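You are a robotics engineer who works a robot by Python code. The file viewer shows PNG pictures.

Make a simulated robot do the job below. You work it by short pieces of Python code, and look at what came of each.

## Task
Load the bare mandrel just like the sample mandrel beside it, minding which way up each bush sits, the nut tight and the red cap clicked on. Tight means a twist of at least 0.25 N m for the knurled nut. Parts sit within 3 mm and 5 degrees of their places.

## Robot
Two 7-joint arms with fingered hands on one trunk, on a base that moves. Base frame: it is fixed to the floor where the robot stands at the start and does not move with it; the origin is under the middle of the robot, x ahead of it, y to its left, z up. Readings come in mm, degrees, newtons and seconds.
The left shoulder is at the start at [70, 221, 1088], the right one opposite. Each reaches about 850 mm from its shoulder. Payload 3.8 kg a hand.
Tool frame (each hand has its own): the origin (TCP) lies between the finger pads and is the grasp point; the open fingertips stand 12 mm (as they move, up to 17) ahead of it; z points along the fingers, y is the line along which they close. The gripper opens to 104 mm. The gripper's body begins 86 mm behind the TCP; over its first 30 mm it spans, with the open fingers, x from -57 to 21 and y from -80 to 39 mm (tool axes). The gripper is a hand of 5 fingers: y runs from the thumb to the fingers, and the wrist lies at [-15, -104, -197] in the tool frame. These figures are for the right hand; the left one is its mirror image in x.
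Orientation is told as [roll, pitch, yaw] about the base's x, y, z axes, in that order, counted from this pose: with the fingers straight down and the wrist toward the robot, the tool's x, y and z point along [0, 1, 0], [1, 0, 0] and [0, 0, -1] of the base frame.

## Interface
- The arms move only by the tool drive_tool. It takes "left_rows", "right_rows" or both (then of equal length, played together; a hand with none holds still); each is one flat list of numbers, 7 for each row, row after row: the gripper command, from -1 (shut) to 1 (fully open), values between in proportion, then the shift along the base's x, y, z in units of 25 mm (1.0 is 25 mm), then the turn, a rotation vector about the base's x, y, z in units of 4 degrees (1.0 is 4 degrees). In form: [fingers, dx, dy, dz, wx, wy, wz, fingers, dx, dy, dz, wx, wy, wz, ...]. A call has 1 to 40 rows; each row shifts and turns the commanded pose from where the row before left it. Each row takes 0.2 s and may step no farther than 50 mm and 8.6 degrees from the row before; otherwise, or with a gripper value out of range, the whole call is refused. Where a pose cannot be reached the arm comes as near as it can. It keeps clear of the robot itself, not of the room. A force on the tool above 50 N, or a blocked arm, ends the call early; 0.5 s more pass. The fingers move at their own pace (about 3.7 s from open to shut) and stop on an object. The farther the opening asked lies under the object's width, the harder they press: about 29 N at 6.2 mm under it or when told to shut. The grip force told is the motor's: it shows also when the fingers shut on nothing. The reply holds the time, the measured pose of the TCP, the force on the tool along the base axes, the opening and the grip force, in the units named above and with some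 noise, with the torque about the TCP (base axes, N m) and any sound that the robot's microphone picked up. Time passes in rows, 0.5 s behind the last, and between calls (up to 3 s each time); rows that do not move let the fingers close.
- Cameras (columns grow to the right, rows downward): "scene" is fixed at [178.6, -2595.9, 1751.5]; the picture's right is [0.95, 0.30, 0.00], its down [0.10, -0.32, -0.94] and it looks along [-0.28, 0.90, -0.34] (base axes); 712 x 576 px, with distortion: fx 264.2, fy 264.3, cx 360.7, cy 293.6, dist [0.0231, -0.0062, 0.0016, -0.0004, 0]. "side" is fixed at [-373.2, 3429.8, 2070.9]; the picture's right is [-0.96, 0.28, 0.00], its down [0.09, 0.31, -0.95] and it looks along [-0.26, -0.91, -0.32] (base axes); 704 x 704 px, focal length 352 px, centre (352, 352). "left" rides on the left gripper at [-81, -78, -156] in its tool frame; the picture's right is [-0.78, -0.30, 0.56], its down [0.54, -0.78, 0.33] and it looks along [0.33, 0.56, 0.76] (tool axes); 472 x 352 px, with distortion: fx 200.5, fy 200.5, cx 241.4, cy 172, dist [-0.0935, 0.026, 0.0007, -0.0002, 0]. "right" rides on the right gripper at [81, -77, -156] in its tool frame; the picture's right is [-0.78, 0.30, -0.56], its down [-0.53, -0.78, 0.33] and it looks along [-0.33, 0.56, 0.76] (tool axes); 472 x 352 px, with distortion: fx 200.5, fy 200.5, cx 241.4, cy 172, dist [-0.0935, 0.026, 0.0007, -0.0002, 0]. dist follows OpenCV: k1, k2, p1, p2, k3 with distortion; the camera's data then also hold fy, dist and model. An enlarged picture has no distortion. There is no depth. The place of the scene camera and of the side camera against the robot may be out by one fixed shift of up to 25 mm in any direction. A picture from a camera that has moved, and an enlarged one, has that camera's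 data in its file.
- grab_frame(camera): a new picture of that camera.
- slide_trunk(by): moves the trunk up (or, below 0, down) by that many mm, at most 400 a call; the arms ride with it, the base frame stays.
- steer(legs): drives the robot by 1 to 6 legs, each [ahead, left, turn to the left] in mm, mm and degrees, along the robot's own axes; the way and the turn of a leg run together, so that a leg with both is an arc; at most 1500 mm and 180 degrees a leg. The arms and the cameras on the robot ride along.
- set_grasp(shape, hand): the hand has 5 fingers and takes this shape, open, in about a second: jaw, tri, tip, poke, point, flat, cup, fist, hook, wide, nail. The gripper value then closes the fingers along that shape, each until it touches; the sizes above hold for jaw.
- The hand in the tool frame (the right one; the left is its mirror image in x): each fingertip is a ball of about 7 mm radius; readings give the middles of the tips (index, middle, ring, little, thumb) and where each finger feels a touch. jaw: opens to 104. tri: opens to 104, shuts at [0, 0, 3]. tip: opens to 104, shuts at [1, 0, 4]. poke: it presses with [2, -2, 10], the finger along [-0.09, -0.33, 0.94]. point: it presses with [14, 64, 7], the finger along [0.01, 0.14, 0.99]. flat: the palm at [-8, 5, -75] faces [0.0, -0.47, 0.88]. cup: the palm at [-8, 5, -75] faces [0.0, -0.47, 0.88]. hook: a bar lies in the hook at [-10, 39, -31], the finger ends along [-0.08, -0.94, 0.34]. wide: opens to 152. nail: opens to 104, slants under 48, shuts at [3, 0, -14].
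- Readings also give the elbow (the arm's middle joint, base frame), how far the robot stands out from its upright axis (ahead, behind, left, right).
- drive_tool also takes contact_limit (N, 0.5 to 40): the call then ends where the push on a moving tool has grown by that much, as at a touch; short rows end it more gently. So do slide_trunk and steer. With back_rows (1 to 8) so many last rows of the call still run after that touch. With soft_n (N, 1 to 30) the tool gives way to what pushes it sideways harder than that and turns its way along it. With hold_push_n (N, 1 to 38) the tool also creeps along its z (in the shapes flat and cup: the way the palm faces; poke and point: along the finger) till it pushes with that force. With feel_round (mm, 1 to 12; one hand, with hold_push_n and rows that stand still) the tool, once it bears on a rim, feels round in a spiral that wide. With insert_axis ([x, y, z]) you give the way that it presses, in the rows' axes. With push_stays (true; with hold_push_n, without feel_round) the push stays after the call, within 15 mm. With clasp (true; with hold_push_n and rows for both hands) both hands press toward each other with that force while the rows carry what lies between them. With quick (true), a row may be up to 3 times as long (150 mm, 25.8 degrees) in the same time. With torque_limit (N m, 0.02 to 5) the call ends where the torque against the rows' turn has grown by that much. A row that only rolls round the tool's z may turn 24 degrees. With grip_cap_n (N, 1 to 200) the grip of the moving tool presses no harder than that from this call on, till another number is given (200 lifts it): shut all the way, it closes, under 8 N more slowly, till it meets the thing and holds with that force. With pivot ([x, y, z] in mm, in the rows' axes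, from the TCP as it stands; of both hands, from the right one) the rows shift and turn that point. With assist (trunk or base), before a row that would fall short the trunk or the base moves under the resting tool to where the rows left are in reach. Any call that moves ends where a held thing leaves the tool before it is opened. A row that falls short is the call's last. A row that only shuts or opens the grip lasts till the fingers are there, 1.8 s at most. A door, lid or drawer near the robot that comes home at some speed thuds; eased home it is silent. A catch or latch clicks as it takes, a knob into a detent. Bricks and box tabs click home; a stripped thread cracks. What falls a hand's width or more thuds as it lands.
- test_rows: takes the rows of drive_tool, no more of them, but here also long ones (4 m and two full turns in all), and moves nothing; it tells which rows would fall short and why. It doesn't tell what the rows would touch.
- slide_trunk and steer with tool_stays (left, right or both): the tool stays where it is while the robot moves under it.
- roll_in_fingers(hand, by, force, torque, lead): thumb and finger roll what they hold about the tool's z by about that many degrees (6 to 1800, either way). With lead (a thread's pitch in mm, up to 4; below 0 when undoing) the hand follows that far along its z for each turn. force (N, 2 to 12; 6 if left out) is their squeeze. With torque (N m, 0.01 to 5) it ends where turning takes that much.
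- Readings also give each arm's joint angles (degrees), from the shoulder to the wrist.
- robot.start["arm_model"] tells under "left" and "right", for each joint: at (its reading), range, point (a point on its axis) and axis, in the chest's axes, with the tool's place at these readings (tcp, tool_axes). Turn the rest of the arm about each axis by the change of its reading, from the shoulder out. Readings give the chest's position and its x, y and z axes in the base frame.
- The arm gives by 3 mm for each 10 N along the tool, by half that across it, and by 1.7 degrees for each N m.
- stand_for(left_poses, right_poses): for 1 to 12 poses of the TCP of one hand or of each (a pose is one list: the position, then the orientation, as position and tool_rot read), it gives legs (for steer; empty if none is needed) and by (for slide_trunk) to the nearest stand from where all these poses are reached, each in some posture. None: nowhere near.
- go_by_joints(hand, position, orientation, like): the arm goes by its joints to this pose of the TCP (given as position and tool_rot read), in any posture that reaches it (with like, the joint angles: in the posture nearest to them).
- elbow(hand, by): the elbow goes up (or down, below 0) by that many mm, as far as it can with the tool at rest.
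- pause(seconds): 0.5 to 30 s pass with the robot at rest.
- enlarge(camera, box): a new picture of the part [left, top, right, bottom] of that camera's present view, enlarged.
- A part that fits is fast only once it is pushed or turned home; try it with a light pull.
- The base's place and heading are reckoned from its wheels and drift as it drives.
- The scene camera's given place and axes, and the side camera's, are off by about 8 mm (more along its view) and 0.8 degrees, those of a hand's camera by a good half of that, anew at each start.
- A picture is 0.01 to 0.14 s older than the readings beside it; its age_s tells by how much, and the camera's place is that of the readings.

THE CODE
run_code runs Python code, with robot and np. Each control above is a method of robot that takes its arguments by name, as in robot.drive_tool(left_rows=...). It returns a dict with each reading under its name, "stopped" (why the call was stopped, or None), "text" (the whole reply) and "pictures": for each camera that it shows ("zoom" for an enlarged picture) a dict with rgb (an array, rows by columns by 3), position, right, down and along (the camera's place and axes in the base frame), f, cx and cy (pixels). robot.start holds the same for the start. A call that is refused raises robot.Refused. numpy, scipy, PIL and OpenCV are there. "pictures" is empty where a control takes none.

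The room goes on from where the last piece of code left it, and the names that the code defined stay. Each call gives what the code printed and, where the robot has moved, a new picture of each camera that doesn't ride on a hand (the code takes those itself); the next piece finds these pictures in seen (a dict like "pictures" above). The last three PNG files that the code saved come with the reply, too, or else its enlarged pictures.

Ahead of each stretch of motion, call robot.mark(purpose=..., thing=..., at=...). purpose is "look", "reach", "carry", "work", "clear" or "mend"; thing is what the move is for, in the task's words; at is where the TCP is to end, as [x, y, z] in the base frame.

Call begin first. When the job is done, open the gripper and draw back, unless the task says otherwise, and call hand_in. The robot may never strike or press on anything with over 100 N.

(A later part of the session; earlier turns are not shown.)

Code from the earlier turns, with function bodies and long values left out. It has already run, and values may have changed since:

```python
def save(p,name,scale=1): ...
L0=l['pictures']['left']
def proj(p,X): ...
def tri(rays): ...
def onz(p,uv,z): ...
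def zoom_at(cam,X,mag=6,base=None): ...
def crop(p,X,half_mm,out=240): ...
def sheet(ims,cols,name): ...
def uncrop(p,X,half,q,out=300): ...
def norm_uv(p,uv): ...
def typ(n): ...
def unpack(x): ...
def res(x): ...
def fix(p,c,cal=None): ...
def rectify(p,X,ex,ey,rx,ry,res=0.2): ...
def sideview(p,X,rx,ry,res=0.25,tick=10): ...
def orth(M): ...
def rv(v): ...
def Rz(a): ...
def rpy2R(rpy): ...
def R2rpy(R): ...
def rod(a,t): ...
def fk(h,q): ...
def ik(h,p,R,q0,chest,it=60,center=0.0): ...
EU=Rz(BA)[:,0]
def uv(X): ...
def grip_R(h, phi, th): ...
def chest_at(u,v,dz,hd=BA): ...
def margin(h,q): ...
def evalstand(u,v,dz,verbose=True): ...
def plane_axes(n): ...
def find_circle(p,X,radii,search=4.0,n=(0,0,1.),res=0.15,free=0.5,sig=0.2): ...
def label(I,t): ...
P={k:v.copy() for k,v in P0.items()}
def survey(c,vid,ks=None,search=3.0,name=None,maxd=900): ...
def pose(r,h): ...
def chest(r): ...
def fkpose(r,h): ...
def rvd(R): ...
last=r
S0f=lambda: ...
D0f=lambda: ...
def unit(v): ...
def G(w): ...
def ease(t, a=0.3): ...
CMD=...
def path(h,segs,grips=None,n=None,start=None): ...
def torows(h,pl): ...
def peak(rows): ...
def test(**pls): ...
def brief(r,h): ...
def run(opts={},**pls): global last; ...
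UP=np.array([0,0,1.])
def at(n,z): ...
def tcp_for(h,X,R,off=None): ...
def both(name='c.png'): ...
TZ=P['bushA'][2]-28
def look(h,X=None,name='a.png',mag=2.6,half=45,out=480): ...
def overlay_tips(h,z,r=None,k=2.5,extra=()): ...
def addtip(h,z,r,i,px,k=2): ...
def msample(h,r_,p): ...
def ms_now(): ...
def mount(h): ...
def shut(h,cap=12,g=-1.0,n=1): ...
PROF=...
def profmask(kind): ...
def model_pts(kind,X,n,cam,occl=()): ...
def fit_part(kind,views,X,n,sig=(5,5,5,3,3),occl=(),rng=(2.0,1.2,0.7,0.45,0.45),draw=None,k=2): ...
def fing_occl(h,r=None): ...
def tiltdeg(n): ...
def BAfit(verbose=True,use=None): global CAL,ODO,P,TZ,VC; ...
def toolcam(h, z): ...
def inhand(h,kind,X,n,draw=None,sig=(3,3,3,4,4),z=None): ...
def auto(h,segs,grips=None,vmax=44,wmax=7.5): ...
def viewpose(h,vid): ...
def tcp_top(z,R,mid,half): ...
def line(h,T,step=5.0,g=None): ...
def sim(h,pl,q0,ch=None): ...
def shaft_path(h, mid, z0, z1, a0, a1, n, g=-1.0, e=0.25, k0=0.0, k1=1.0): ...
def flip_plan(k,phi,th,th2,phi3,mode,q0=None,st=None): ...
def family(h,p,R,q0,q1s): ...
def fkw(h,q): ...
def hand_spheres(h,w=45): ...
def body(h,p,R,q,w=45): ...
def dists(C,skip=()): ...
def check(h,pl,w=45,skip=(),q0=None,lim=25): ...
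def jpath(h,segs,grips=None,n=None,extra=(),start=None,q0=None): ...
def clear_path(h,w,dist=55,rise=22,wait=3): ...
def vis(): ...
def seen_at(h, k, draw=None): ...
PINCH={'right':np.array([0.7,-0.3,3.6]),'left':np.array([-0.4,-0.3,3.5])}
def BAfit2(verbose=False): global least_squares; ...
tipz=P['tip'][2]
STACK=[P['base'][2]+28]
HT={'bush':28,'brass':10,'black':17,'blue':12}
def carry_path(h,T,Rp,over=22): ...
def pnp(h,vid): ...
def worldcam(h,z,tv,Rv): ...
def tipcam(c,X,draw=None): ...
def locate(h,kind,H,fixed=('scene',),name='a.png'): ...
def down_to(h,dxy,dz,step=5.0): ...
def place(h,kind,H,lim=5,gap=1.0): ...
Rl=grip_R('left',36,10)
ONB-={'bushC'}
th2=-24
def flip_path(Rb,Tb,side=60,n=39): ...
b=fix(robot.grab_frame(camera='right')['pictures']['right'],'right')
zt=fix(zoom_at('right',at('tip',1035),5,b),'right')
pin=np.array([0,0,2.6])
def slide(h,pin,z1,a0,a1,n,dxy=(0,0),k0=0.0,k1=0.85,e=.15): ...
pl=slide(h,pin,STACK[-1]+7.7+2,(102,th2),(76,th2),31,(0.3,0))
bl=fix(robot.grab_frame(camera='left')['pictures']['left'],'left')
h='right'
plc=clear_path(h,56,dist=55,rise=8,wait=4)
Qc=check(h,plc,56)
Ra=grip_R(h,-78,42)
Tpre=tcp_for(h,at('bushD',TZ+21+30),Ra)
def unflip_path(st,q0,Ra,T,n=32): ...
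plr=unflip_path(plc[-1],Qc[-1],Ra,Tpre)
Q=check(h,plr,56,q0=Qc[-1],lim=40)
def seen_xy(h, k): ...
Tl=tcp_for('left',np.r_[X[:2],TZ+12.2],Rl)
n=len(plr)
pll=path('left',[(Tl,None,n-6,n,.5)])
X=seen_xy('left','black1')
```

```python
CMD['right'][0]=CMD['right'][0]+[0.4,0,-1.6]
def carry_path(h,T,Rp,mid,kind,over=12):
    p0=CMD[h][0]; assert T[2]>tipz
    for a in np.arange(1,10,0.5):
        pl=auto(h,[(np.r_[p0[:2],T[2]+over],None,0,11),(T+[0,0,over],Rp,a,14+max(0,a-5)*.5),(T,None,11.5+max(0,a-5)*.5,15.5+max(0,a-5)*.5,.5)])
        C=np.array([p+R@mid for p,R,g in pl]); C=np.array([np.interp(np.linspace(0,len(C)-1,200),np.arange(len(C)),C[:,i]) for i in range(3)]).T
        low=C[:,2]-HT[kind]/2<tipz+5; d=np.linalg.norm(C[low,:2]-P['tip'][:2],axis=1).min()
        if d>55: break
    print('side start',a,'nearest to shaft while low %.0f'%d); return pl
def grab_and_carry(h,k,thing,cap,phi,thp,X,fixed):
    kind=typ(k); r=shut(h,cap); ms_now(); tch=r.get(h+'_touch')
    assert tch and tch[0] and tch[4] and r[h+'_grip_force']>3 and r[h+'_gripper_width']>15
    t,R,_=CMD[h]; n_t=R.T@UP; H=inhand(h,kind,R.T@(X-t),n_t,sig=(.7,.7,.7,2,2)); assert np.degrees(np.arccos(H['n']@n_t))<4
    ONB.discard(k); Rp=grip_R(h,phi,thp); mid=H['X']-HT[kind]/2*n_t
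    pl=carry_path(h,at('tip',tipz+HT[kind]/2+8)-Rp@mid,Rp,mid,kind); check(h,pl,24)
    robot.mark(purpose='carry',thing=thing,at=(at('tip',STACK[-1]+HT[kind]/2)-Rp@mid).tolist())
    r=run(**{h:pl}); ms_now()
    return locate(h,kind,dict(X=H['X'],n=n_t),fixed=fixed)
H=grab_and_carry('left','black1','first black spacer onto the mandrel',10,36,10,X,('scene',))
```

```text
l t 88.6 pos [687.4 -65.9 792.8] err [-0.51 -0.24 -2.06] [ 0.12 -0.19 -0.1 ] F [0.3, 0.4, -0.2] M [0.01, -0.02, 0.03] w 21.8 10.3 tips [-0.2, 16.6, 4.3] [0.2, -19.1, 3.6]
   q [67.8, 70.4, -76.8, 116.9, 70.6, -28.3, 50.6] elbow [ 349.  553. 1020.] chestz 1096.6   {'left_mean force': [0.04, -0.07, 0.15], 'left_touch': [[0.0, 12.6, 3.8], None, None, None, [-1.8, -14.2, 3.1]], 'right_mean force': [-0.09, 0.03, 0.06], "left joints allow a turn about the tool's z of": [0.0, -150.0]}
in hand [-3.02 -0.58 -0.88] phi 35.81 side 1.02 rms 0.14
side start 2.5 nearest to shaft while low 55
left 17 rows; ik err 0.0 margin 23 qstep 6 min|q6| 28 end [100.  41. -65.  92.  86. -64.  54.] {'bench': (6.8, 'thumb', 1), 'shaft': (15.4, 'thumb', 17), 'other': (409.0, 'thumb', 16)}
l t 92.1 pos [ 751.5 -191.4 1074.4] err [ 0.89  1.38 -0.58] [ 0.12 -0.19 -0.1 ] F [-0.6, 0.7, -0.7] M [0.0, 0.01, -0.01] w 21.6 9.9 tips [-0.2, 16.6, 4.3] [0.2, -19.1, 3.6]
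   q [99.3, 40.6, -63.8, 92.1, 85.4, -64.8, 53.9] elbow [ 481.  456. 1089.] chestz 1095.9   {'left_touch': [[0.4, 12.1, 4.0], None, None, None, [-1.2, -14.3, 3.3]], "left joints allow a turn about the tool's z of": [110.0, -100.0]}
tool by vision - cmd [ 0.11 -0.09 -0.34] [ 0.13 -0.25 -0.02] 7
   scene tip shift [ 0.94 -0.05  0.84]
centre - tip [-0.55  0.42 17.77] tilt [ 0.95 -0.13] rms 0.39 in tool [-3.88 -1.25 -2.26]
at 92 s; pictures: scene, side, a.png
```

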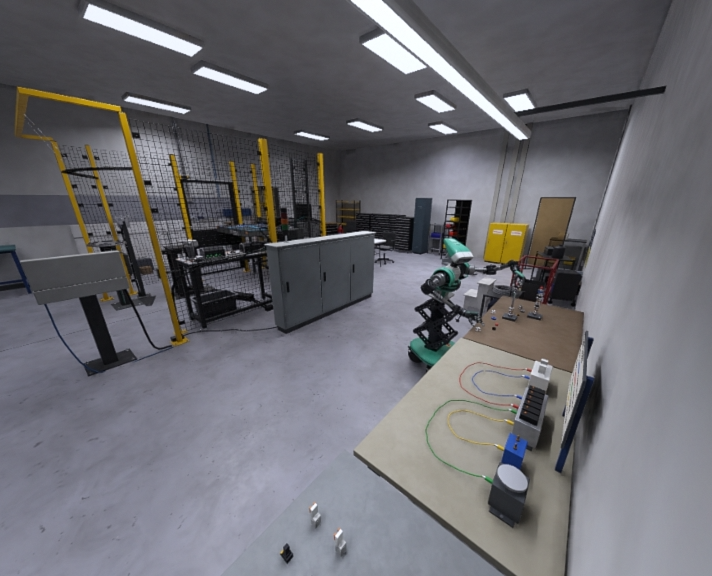

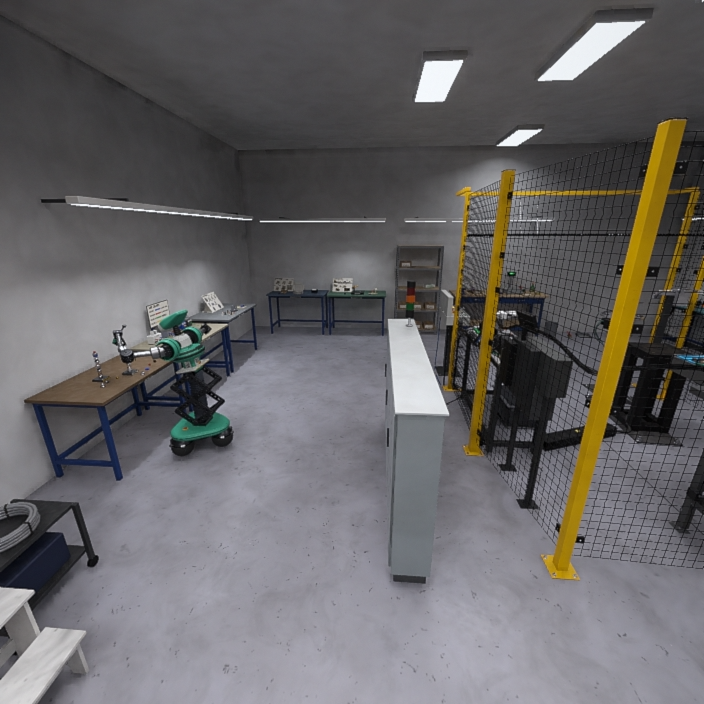

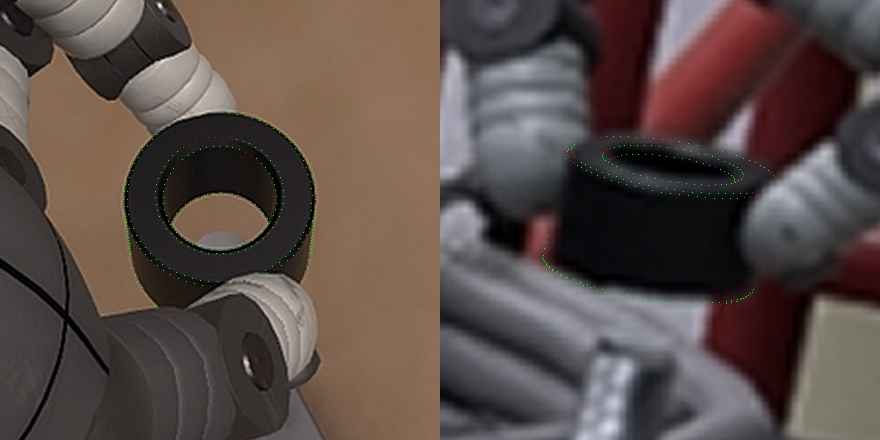

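```python
H['off'][:2]*=0.5
r=place('left','black',H,5,gap=1.2); assert not r['stopped'] and np.linalg.norm(r['left_wrist_force'])<6
look('left',mag=3,half=40,name='b.png')
def release(h,kind,thing,w):
    STACK.append(STACK[-1]+HT[kind]); pl=clear_path(h,w); check(h,pl,w)
    robot.mark(purpose='clear',thing=thing,at=pl[-1][0].tolist()); return run(**{h:pl})
def reach_path(h,T,R,zvia,n=12):
    p0=CMD[h][0]
    return auto(h,[(np.r_[T[:2],zvia],R,0,n-3,.4),(T,None,n-7,n,.5)])
release('left','black','first black spacer',54)
Rl=grip_R('left',36,25); Tl=tcp_for('left',at('bushB',TZ+22),Rl)+[0.5,0,0]
pl=reach_path('left',Tl,Rl,TZ+70,11); Q=check('left',pl,54,lim=35); test(left=pl)
```

```text
l t 95.0 pos [ 751.4 -192.5 1021.8] err [0.52 0.49 1.09] [ 0.07 -0.27 -0.1 ] F [0.0, -1.3, -1.3] M [0.0, 0.01, 0.01] w 21.6 9.7 tips [-0.2, 16.6, 4.3] [0.2, -19.1, 3.6]
   q [94.1, 43.0, -66.3, 95.5, 82.4, -59.0, 54.2] elbow [ 474.  464. 1070.] chestz 1096.3   {'left_touch': [[0.3, 12.1, 4.1], None, None, None, [-1.4, -14.2, 2.6]], "left joints allow a turn about the tool's z of": [110.0, -110.0]}
l t 97.2 pos [ 751.6 -192.6  894.4] err [ 0.72  0.39 -0.75] [ 0.07 -0.27 -0.1 ] F [-0.1, -1.2, 0.7] M [-0.01, -0.05, 0.05] w 21.2 10.1 tips [-0.2, 16.6, 4.3] [-1.7, -19.4, 3.4]
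   q [82.4, 44.9, -71.8, 97.0, 74.3, -45.7, 53.2] elbow [ 456.  473. 1021.] chestz 1097.3   {'left_touch': [[0.2, 11.9, 3.5], None, None, None, [-0.2, -13.8, 3.1]], "left joints allow a turn about the tool's z of": [110.0, -130.0]}
left 8 rows; ik err 0.0 margin 47 qstep 4 min|q6| 46 end [ 83.  51. -69.  96.  84. -48.  44.] {'shaft': (11.0, 'curl', 3), 'stack': (5.6, 'thumb', 3), 'other': (355.7, 'thumb', 1)}
l t 100.4 pos [ 780.3 -145.3  917.3] err [0.76 0.75 0.15] [ 0.12 -0.19 -0.1 ] F [0.5, 0.1, 0.0] M [0.0, -0.02, 0.0] w 54.3 0.0 tips [0.1, 33.8, 3.6] [0.2, -35.5, 2.6]
   q [82.5, 50.4, -67.9, 95.3, 83.5, -48.2, 43.2] elbow [ 439.  497. 1030.] chestz 1097.3   {"left joints allow a turn about the tool's z of": [100.0, -130.0]}
left 11 rows; ik err 0.0 margin 26 qstep 5 min|q6| 35 end [ 68.  61. -74. 116.  79. -35.  37.] {'bench': (14.7, 'thumb', 11), 'plate_tip': (33.4, 'curl', 11), 'shaft': (20.0, 'index', 3), 'stack': (7.5, 'index', 3), 'bushB': (5.9, 'thumb', 11), 'other': (333.4, 'index', 7)}
left 11 peak [34.6  3.1]
every row is in reach
left fingertips at the last pose, as now bent (base frame): [[653.0, -150.0, 802.0], [654.0, -97.0, 838.0], [665.0, -82.0, 835.0], [674.0, -72.0, 833.0], [606.0, -99.0, 802.0]]
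at 100 s; pictures: scene, side, b.png
```

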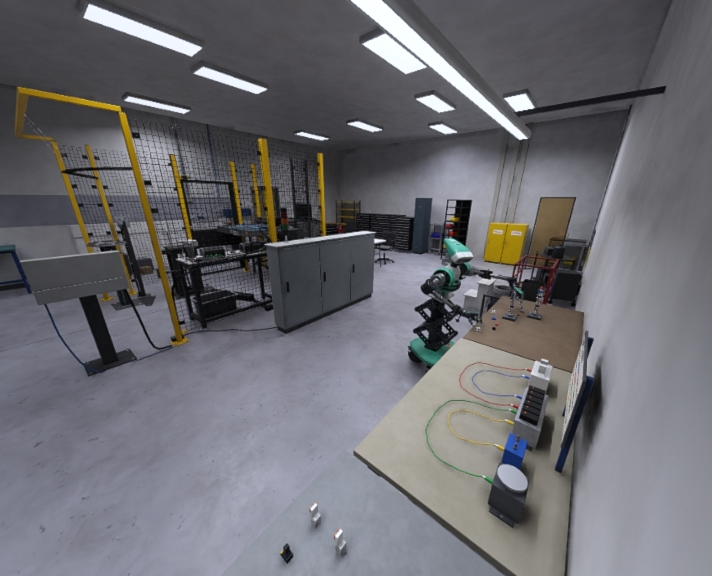

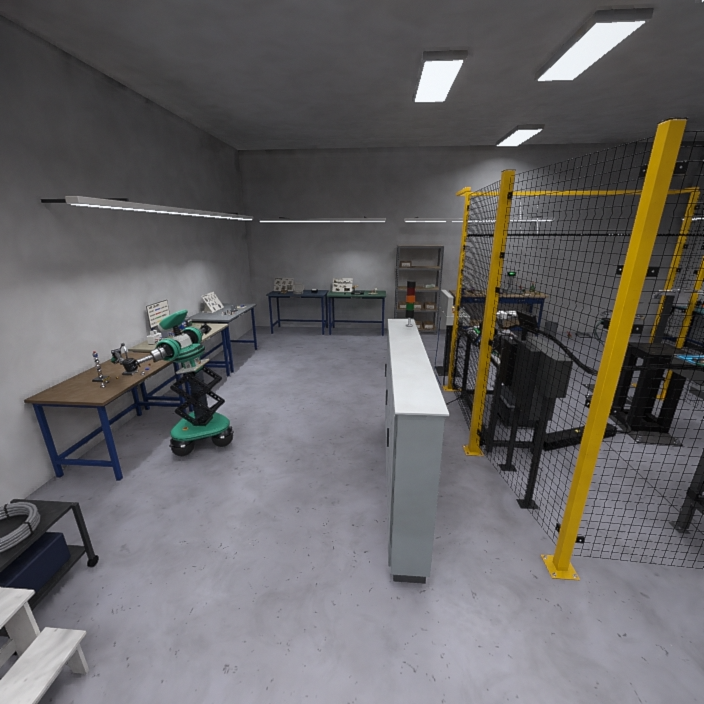

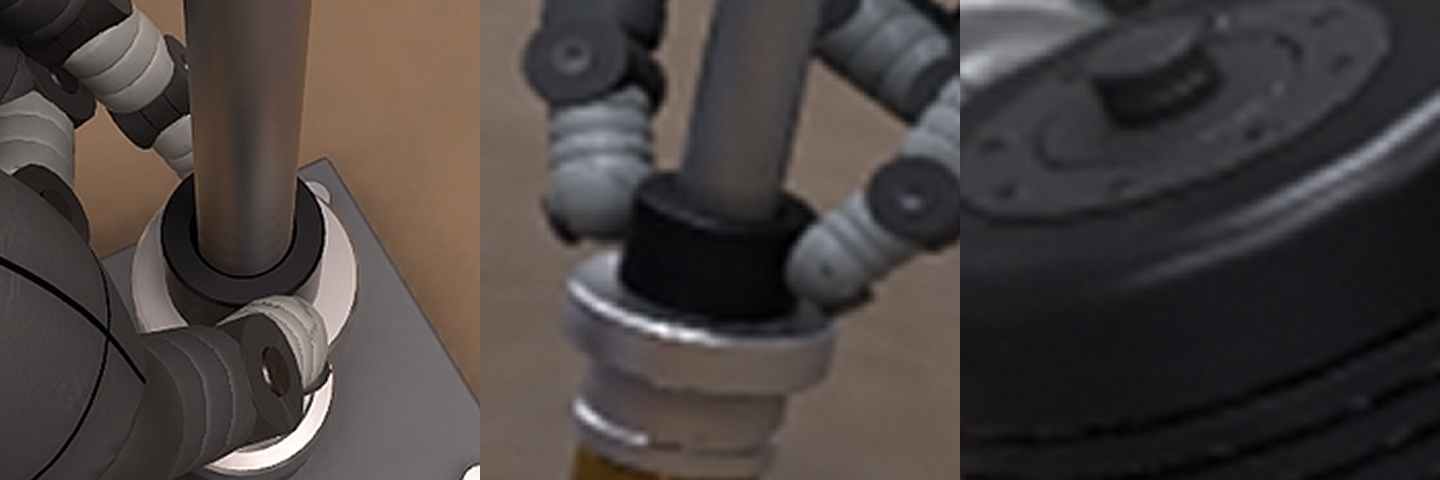

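```python
p0=CMD['left'][0]; du=(Tl-p0)@EU
pl=auto('left',[(p0+du*EU+[0,0,-25],None,0,8,.45),(np.r_[Tl[:2],TZ+75],Rl,2.5,9,.45),(Tl,None,5.5,12,.5)]); Q=check('left',pl,54,lim=35)
robot.mark(purpose='reach',thing='third bush',at=Tl.tolist())
r=run(left=pl); ms_now()
X=seen_xy('left','bushB'); d=CMD['left'][0]+Rl@PINCH['left']-X; print('pinch - axis',d)
look('left',mag=2.6,half=45,name='b.png')
if np.linalg.norm(d[:2])<1.5:
    H=grab_and_carry('left','bushB','third bush, flange down, onto the mandrel',12,36,15,X,('scene',))
```

```text
left 12 rows; ik err 0.0 margin 23 qstep 7 min|q6| 35 end [ 68.  61. -75. 116.  79. -35.  37.] {'bench': (14.7, 'thumb', 12), 'plate_tip': (33.4, 'curl', 12), 'shaft': (32.3, 'index', 3), 'stack': (21.6, 'index', 3), 'bushB': (5.9, 'thumb', 12), 'other': (332.6, 'index', 8)}
l t 103.0 pos [ 631.  -125.9  805.3] err [-0.01 -1.65  0.64] [-0.   0.  -0.2] F [-0.1, -0.2, 0.7] M [0.02, 0.0, 0.04] w 54.3 0.1 tips [0.1, 33.8, 3.6] [0.2, -35.5, 2.6]
   q [69.1, 60.6, -76.0, 116.1, 79.4, -34.5, 37.1] elbow [ 385.  527. 1005.] chestz 1097.6   {"left joints allow a turn about the tool's z of": [180.0, -150.0]}
in hand [-3.18 -0.86 -0.19] phi 36.06 side 0.10 rms 0.16
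   bushB offset [ 0.06  0.35 -0.98]
   on plane [-0.24  0.98  0.5 ]
pinch - axis [ 0.74 -0.98 -6.1 ]
l t 105.1 pos [ 630.9 -125.9  805.3] err [-0.11 -1.65  0.64] [-0.   0.  -0.2] F [0.3, 0.0, 0.4] M [0.01, 0.03, 0.04] w 24.1 12.4 tips [-1.5, 17.4, 4.2] [0.0, -21.1, 3.9]
   q [69.1, 60.6, -76.0, 116.1, 79.3, -34.5, 37.3] elbow [ 385.  527. 1005.] chestz 1097.6   {'left_mean force': [0.02, -0.07, 0.18], 'left_touch': [[-0.2, 12.3, 4.2], None, None, None, [-0.5, -17.3, 2.9]], 'right_mean force': [0.16, 0.07, 0.11], "left joints allow a turn about the tool's z of": [180.0, -150.0]}
in hand [-3.02 -2.32 -0.68] phi 36.19 side 0.52 rms 0.14
side start 3.0 nearest to shaft while low 59
left 17 rows; ik err 0.1 margin 23 qstep 6 min|q6| 34 end [101.  39. -64.  87.  92. -66.  46.] {'bench': (16.6, 'thumb', 1), 'other': (334.1, 'index', 4)}
l t 108.7 pos [ 752.9 -193.1 1086.2] err [0.71 0.76 0.05] [ 0.28 -0.46 -0.4 ] F [0.1, 0.5, -1.1] M [-0.01, -0.02, 0.01] w 23.3 11.9 tips [-1.5, 17.4, 4.2] [-1.0, -21.3, 2.3]
   q [102.1, 38.9, -64.9, 86.8, 92.2, -65.6, 45.4] elbow [ 483.  447. 1102.] chestz 1097.4   {'left_touch': [[-1.6, 13.2, 3.8], None, None, None, [-1.2, -16.6, 2.7]], "left joints allow a turn about the tool's z of": [90.0, -100.0]}
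tool by vision - cmd [1.26 0.07 1.37] [ 0.37 -0.38 -0.22] 8
   scene tip shift [ 0.86 -0.05  0.78]
centre - tip [ 1.09 -0.24 24.03] tilt [ 0.47 -0.3 ] rms 0.43 in tool [-3.71 -2.13 -1.01]
at 109 s; pictures: scene, side, b.png, a.png
```

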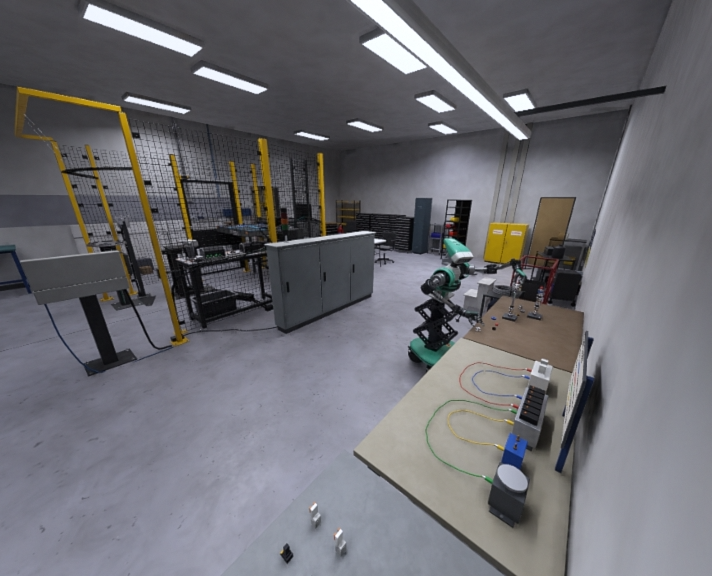

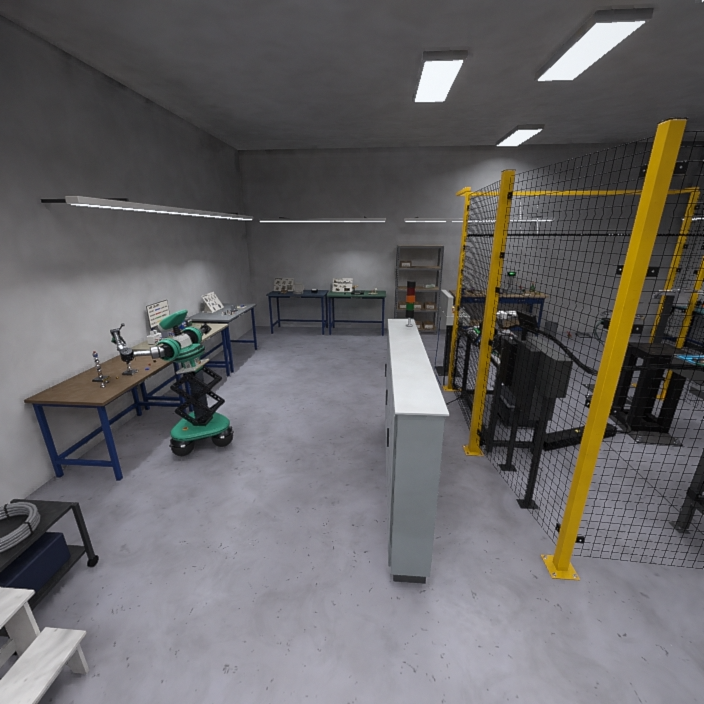

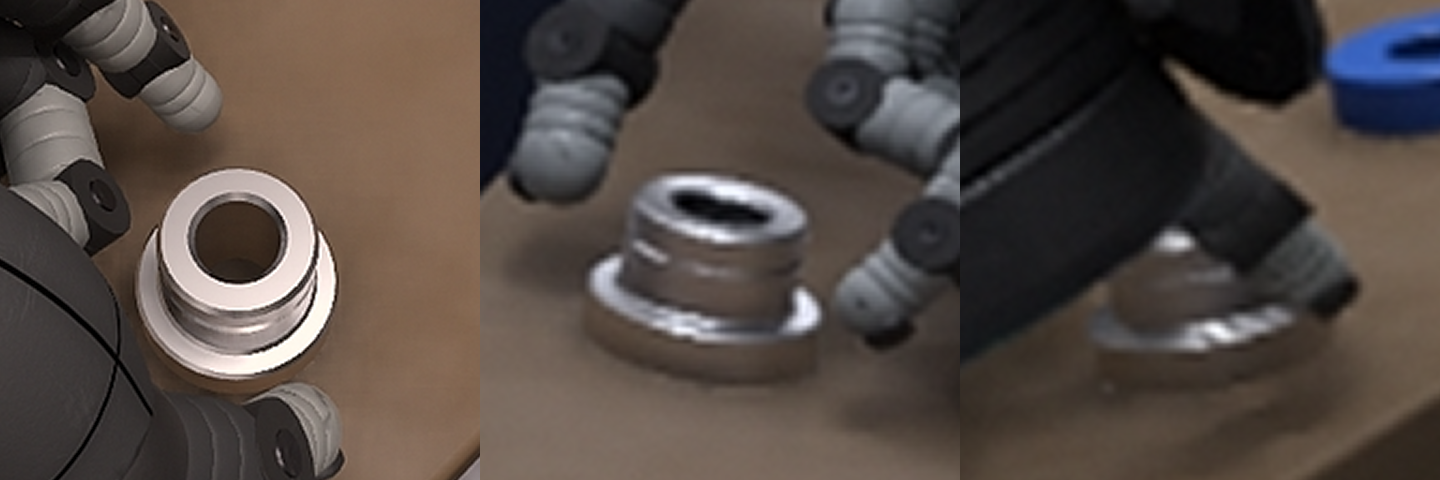

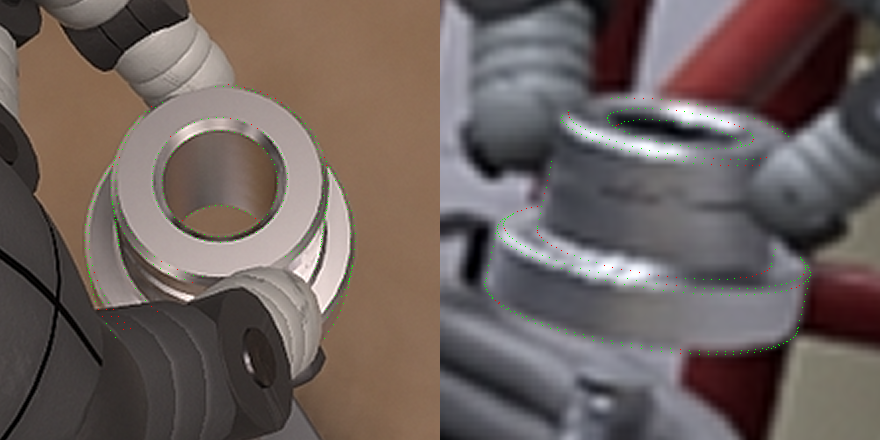

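```python
r=place('left','bush',H,6,gap=1.2); assert not r['stopped'] and np.linalg.norm(r['left_wrist_force'])<6
look('left',mag=3,half=45,name='b.png')
release('left','bush','third bush',50)
Rl=grip_R('left',36,0); Tl=tcp_for('left',at('brass1',TZ+13),Rl)
pl=reach_path('left',Tl,Rl,TZ+75,12); Q=check('left',pl,50,lim=35)
```

```text
l t 111.7 pos [ 751.8 -193.1 1032.4] err [0.7  0.52 1.29] [ 0.22 -0.54 -0.4 ] F [1.7, -2.1, -0.8] M [-0.06, 0.01, 0.01] w 23.5 11.8 tips [-1.5, 17.4, 4.2] [-1.0, -21.3, 2.3]
   q [95.8, 41.5, -66.0, 91.3, 88.8, -60.4, 45.6] elbow [ 480.  458. 1077.] chestz 1097.4   {'left_touch': [[-1.0, 13.3, 3.9], None, None, None, [-2.7, -17.0, 3.0]], "left joints allow a turn about the tool's z of": [100.0, -110.0]}
l t 113.8 pos [ 751.7 -192.6  922.6] err [0.6  1.02 0.04] [ 0.22 -0.54 -0.4 ] F [2.0, -0.3, -0.3] M [-0.01, -0.03, 0.02] w 23.2 11.9 tips [-1.5, 17.4, 4.2] [-1.0, -21.3, 2.3]
   q [85.7, 44.0, -70.7, 94.2, 83.2, -49.0, 43.8] elbow [ 464.  466. 1033.] chestz 1096.5   {'left_touch': [[-0.7, 13.5, 4.5], None, None, None, [-1.4, -16.9, 2.9]], "left joints allow a turn about the tool's z of": [100.0, -130.0]}
left 8 rows; ik err 0.0 margin 50 qstep 4 min|q6| 49 end [ 86.  48. -67.  91.  92. -52.  35.] {'shaft': (10.7, 'curl', 1), 'stack': (3.2, 'thumb', 1), 'other': (361.4, 'thumb', 3)}
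l t 116.9 pos [ 784.5 -148.5  946.5] err [0.77 0.85 1.94] [ 0.28 -0.46 -0.4 ] F [0.9, 0.7, -0.6] M [-0.03, -0.02, -0.01] w 50.8 0.1 tips [0.5, 32.1, 4.4] [0.2, -32.7, 3.3]
   q [87.4, 48.2, -68.5, 90.3, 92.2, -52.1, 34.1] elbow [ 454.  484. 1044.] chestz 1096.8   {"left joints allow a turn about the tool's z of": [90.0, -120.0]}
left 12 rows; ik err 0.0 margin 53 qstep 3 min|q6| 32 end [ 74.  52. -75.  86.  79. -32.  43.] {'bench': (5.7, 'thumb', 12), 'plate_scap': (16.0, 'index', 12), 'brass1': (11.0, 'thumb', 12), 'nut': (14.7, 'curl', 12), 'other': (418.9, 'thumb', 1)}
at 117 s; pictures: scene, side, b.png
```

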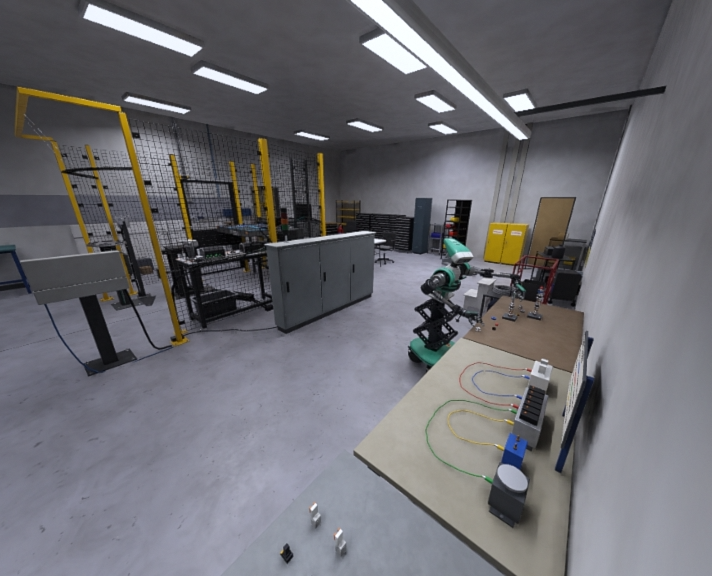

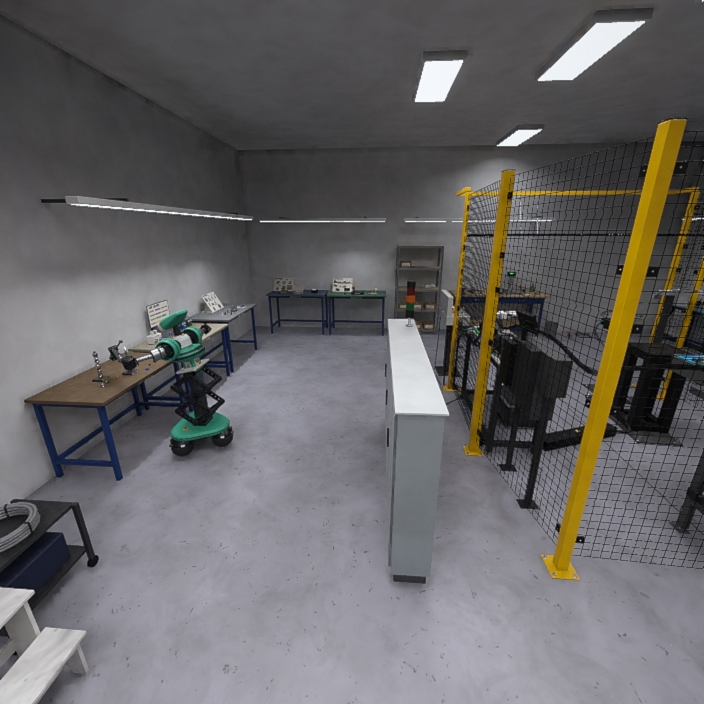

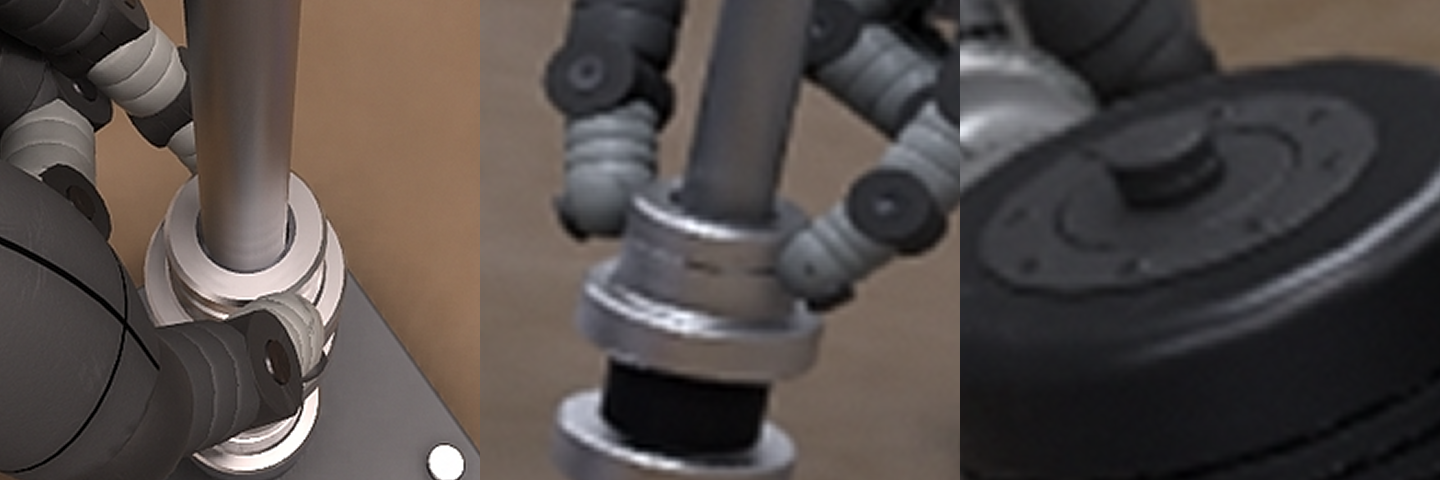

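```python
CMD['left'][0]=CMD['left'][0]+[0.4,0.1,0.3]
Rl=grip_R('left',35,-15); Tl=tcp_for('left',at('brass1',TZ+13.5),Rl)
pl=[(p,R,G(44)) for p,R,g in reach_path('left',Tl,Rl,TZ+75,12)]; Q=check('left',pl,44,lim=35)
robot.mark(purpose='reach',thing='second brass spacer',at=(Tl-[0,0,4]).tolist())
r=run(left=pl); ms_now()
X=seen_xy('left','brass1'); d=CMD['left'][0]+Rl@PINCH['left']-X; print('pinch - axis',d); assert np.linalg.norm(d[:2])<3
def touch_down(h,dxy,depth=7):
    p,R,g=CMD[h]; pl=[(p+np.r_[dxy[:2],-z],R,g) for z in np.arange(1,depth+.1,1.0)]
    z0=last[h+'_position'][2]; r=run({'contact_limit':2.5},**{h:pl})
    if r['stopped']: CMD[h][0]=np.r_[CMD[h][0][:2],r[h+'_position'][2]]
    return r
r=touch_down('left',-d)
X=seen_xy('left','brass1'); print('pinch - axis',CMD['left'][0]+Rl@PINCH['left']-X)
zs=look('left',mag=2.6,half=45,name='b.png')
```

```text
left 12 rows; ik err 0.0 margin 45 qstep 9 min|q6| 37 end [ 75.  54. -77.  95.  48. -37.  83.] {'bench': (6.2, 'thumb', 12), 'plate_scap': (22.5, 'index', 12), 'brass1': (8.2, 'thumb', 12), 'nut': (15.6, 'curl', 12), 'other': (419.7, 'thumb', 1)}
l t 119.7 pos [832.4 -95.6 798.2] err [0.08 1.42 2.  ] [ 0.11  0.09 -0.6 ] F [0.5, 0.0, 0.0] M [0.0, 0.03, -0.03] w 45.0 0.1 tips [0.0, 29.2, 4.5] [-0.3, -29.4, 3.2]
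   q [74.0, 53.6, -76.0, 95.6, 48.8, -37.8, 81.5] elbow [ 417.  503. 1001.] chestz 1096.8   {"left joints allow a turn about the tool's z of": [20.0, -130.0]}
in hand [2.36 1.23 8.57] phi 35.00 side 0.06 rms 0.15
   brass1 offset [ 1.45 -0.81 -2.04]
   on plane [ 0.39 -0.38  0.5 ]
pinch - axis [-0.39  0.38  3.19]
l t 121.7 pos [831.5 -97.  792.2] err [-1.21  0.41  3.  ] [ 0.12  0.19 -0.6 ] F [-0.3, 0.7, 0.7] M [0.03, 0.03, -0.05] w 45.2 0.0 tips [0.0, 29.2, 4.5] [-0.9, -30.1, 3.3]
   q [73.4, 53.4, -76.0, 95.1, 48.4, -37.3, 81.5] elbow [418. 505. 997.] chestz 1096.7 STOP stopped in row 7 (left hand): the force on the tool changed by as much as was asked; the commanded pose now lies on the row's line, as far along as the tool got {'left_touch': [None, None, None, None, [4.6, -32.4, 12.1]], "left joints allow a turn about the tool's z of": [20.0, -130.0], 'stopped in row 7 (left hand)': "the force on the tool changed by as much as was asked; the commanded pose now lies on the row's line, as far along as the tool got"}
in hand [-0.92  1.17  4.47] phi 35.00 side 0.04 rms 0.16
   brass1 offset [ 1.75 -1.52 -0.8 ]
   on plane [ 1.2 -1.3  0.5]
pinch - axis [-0.8   0.91 -0.81]
at 122 s; pictures: scene, side, b.png
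```

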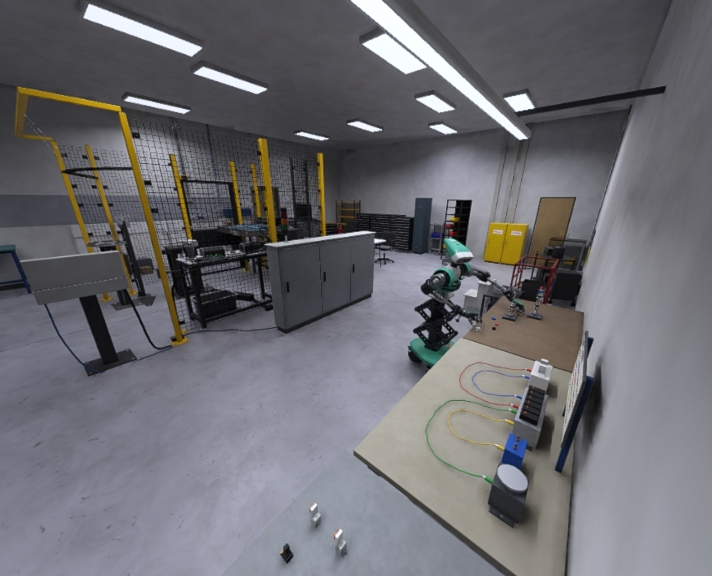

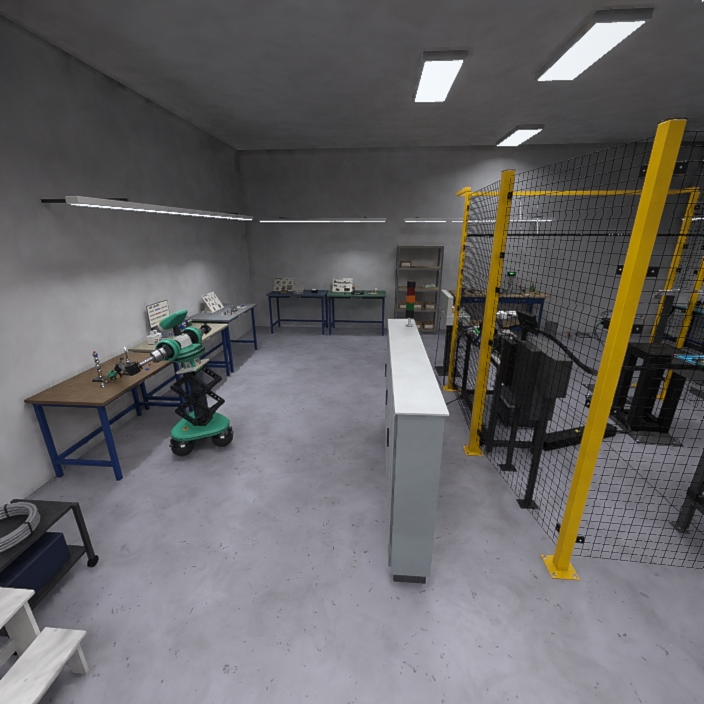

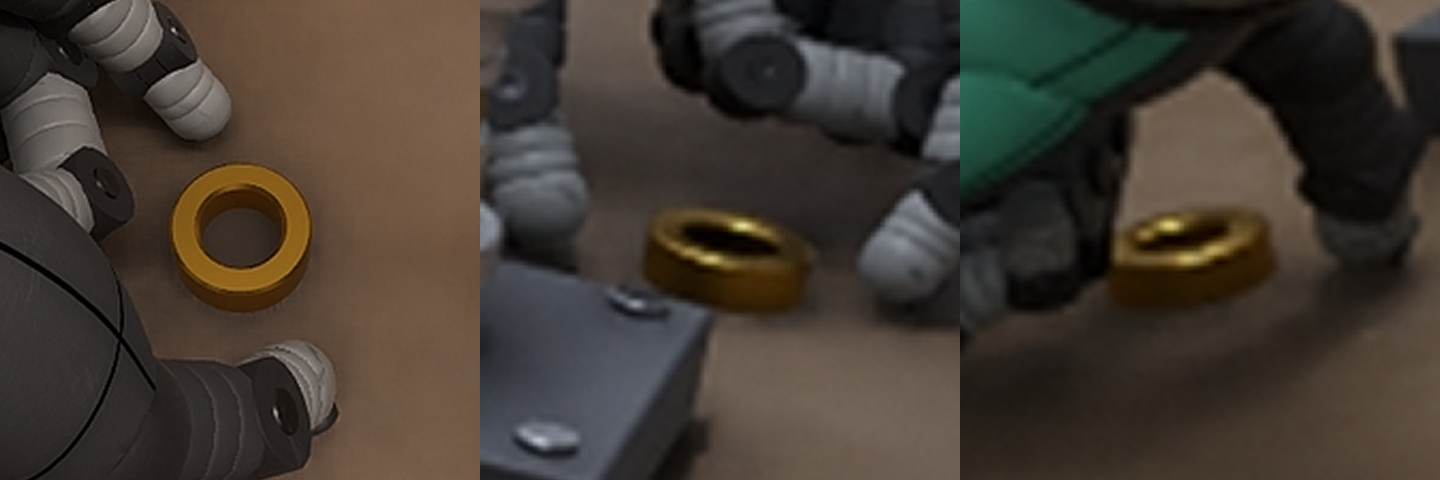

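```python
r=shut('left',8); ms_now(); n_t=Rl.T@UP
H=inhand('left','brass',np.array([-.4,0,4.2]),n_t,sig=(.8,.8,.8,2,2)); zs=look('left',mag=3,half=40)
```

```text
l t 124.4 pos [831.6 -97.1 792.2] err [-1.11  0.31  0.  ] [ 0.1  -0.01 -0.5 ] F [-0.7, 1.1, 2.3] M [0.01, -0.01, -0.01] w 21.5 6.4 tips [0.2, 18.7, 4.2] [-0.3, -19.3, 2.9]
   q [73.3, 53.4, -76.0, 95.1, 48.2, -37.1, 81.6] elbow [416. 503. 999.] chestz 1096.6   {'left_mean force': [-0.09, 0.08, 1.73], 'left_touch': [[1.1, 15.6, 7.1], None, None, None, [0.3, -14.8, 5.3]], 'right_mean force': [-0.11, -0.03, 0.22], "left joints allow a turn about the tool's z of": [20.0, -130.0]}
in hand [-0.47  0.62  4.31] phi 35.02 side 0.78 rms 0.16
at 124 s; pictures: scene, side, a.png
```

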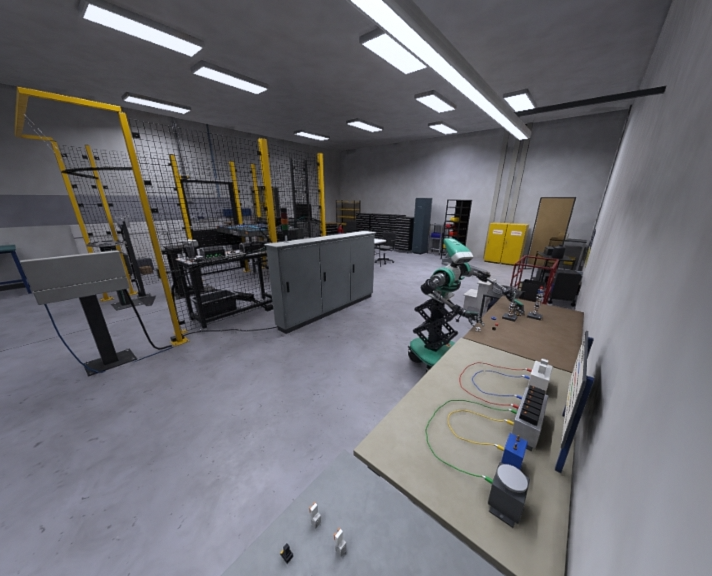

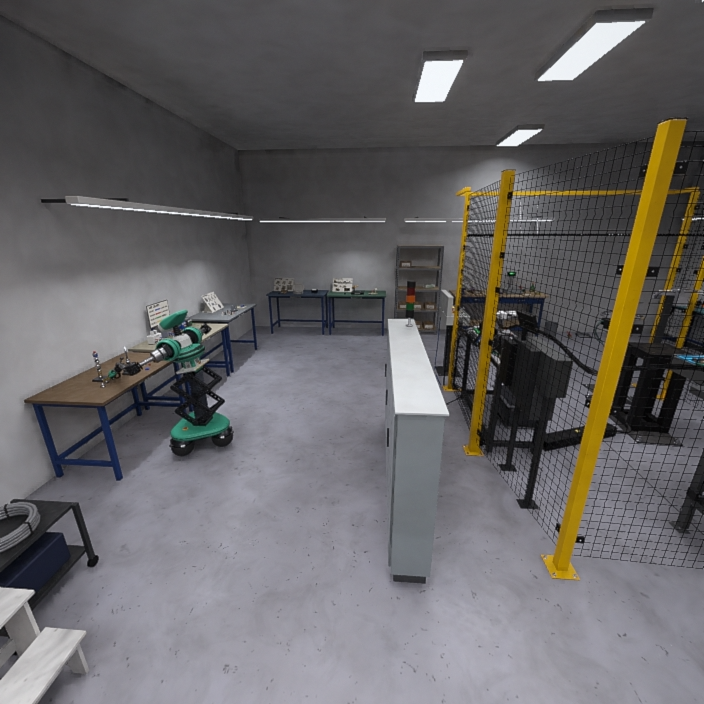

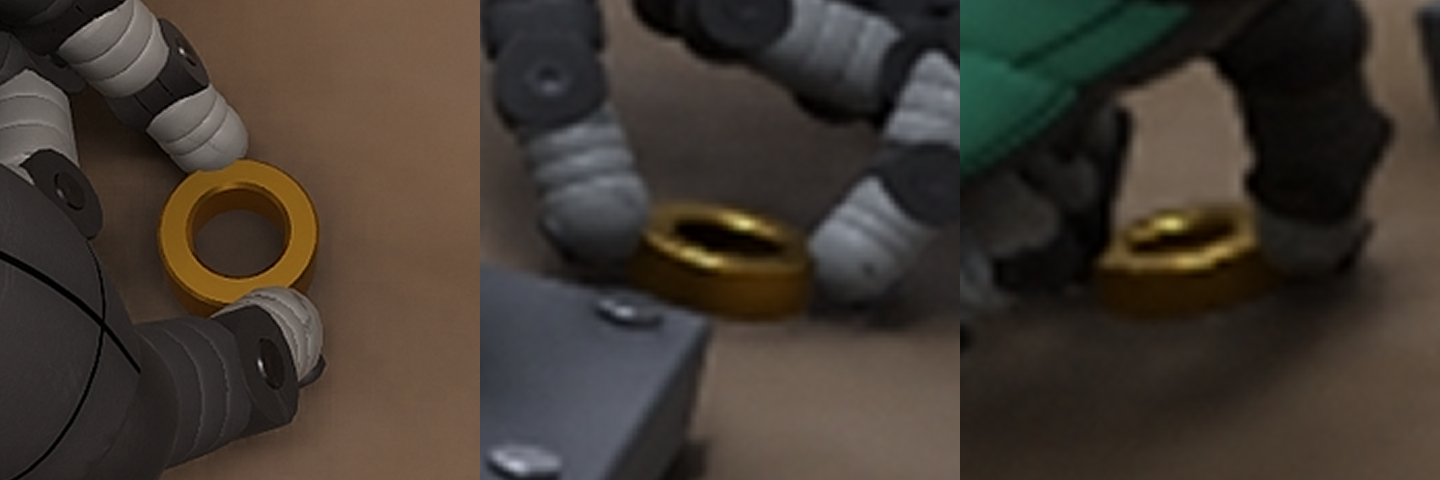

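```python
def carry(h,k,thing,H,n_t,phi,thp,fixed):
    kind=typ(k); ONB.discard(k); Rp=grip_R(h,phi,thp); mid=H['X']-HT[kind]/2*n_t
    pl=carry_path(h,at('tip',tipz+HT[kind]/2+8)-Rp@mid,Rp,mid,kind); check(h,pl,24)
    robot.mark(purpose='carry',thing=thing,at=(at('tip',STACK[-1]+HT[kind]/2)-Rp@mid).tolist())
    r=run(**{h:pl}); ms_now(); assert not r['stopped']
    return locate(h,kind,dict(X=H['X'],n=n_t),fixed=fixed)
H=carry('left','brass1','second brass spacer onto the mandrel',H,n_t,35,5,('scene',))
```

```text
side start 3.5 nearest to shaft while low 57
left 17 rows; ik err 0.1 margin 42 qstep 4 min|q6| 38 end [100.  41. -65.  95.  80. -66.  62.] {'bench': (4.1, 'thumb', 1), 'shaft': (14.5, 'index', 16), 'nut': (14.9, 'curl', 1), 'other': (407.5, 'thumb', 17)}
l t 128.9 pos [ 749.3 -190.2 1073.5] err [-0.52  1.09 -0.23] [ 0.13 -0.4  -0.3 ] F [0.9, 0.0, -0.8] M [-0.03, 0.0, 0.0] w 22.7 3.7 tips [0.2, 18.7, 4.2] [-0.2, -18.5, 3.1]
   q [99.4, 41.4, -64.2, 95.6, 80.0, -66.1, 61.4] elbow [ 476.  459. 1092.] chestz 1098.0   {'left_touch': [[-1.2, 14.0, 4.4], None, None, None, [0.8, -13.4, 2.0]], "left joints allow a turn about the tool's z of": [120.0, -110.0]}
tool by vision - cmd [-0.23  1.8  -0.58] [ 0.13 -0.46 -0.21] 6
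   scene tip shift [0.85 0.05 0.91]
centre - tip [-0.26  2.22 13.23] tilt [ 0.37 -0.36] rms 0.35 in tool [-0.68  0.44  3.45]
at 129 s; pictures: scene, side, a.png
```

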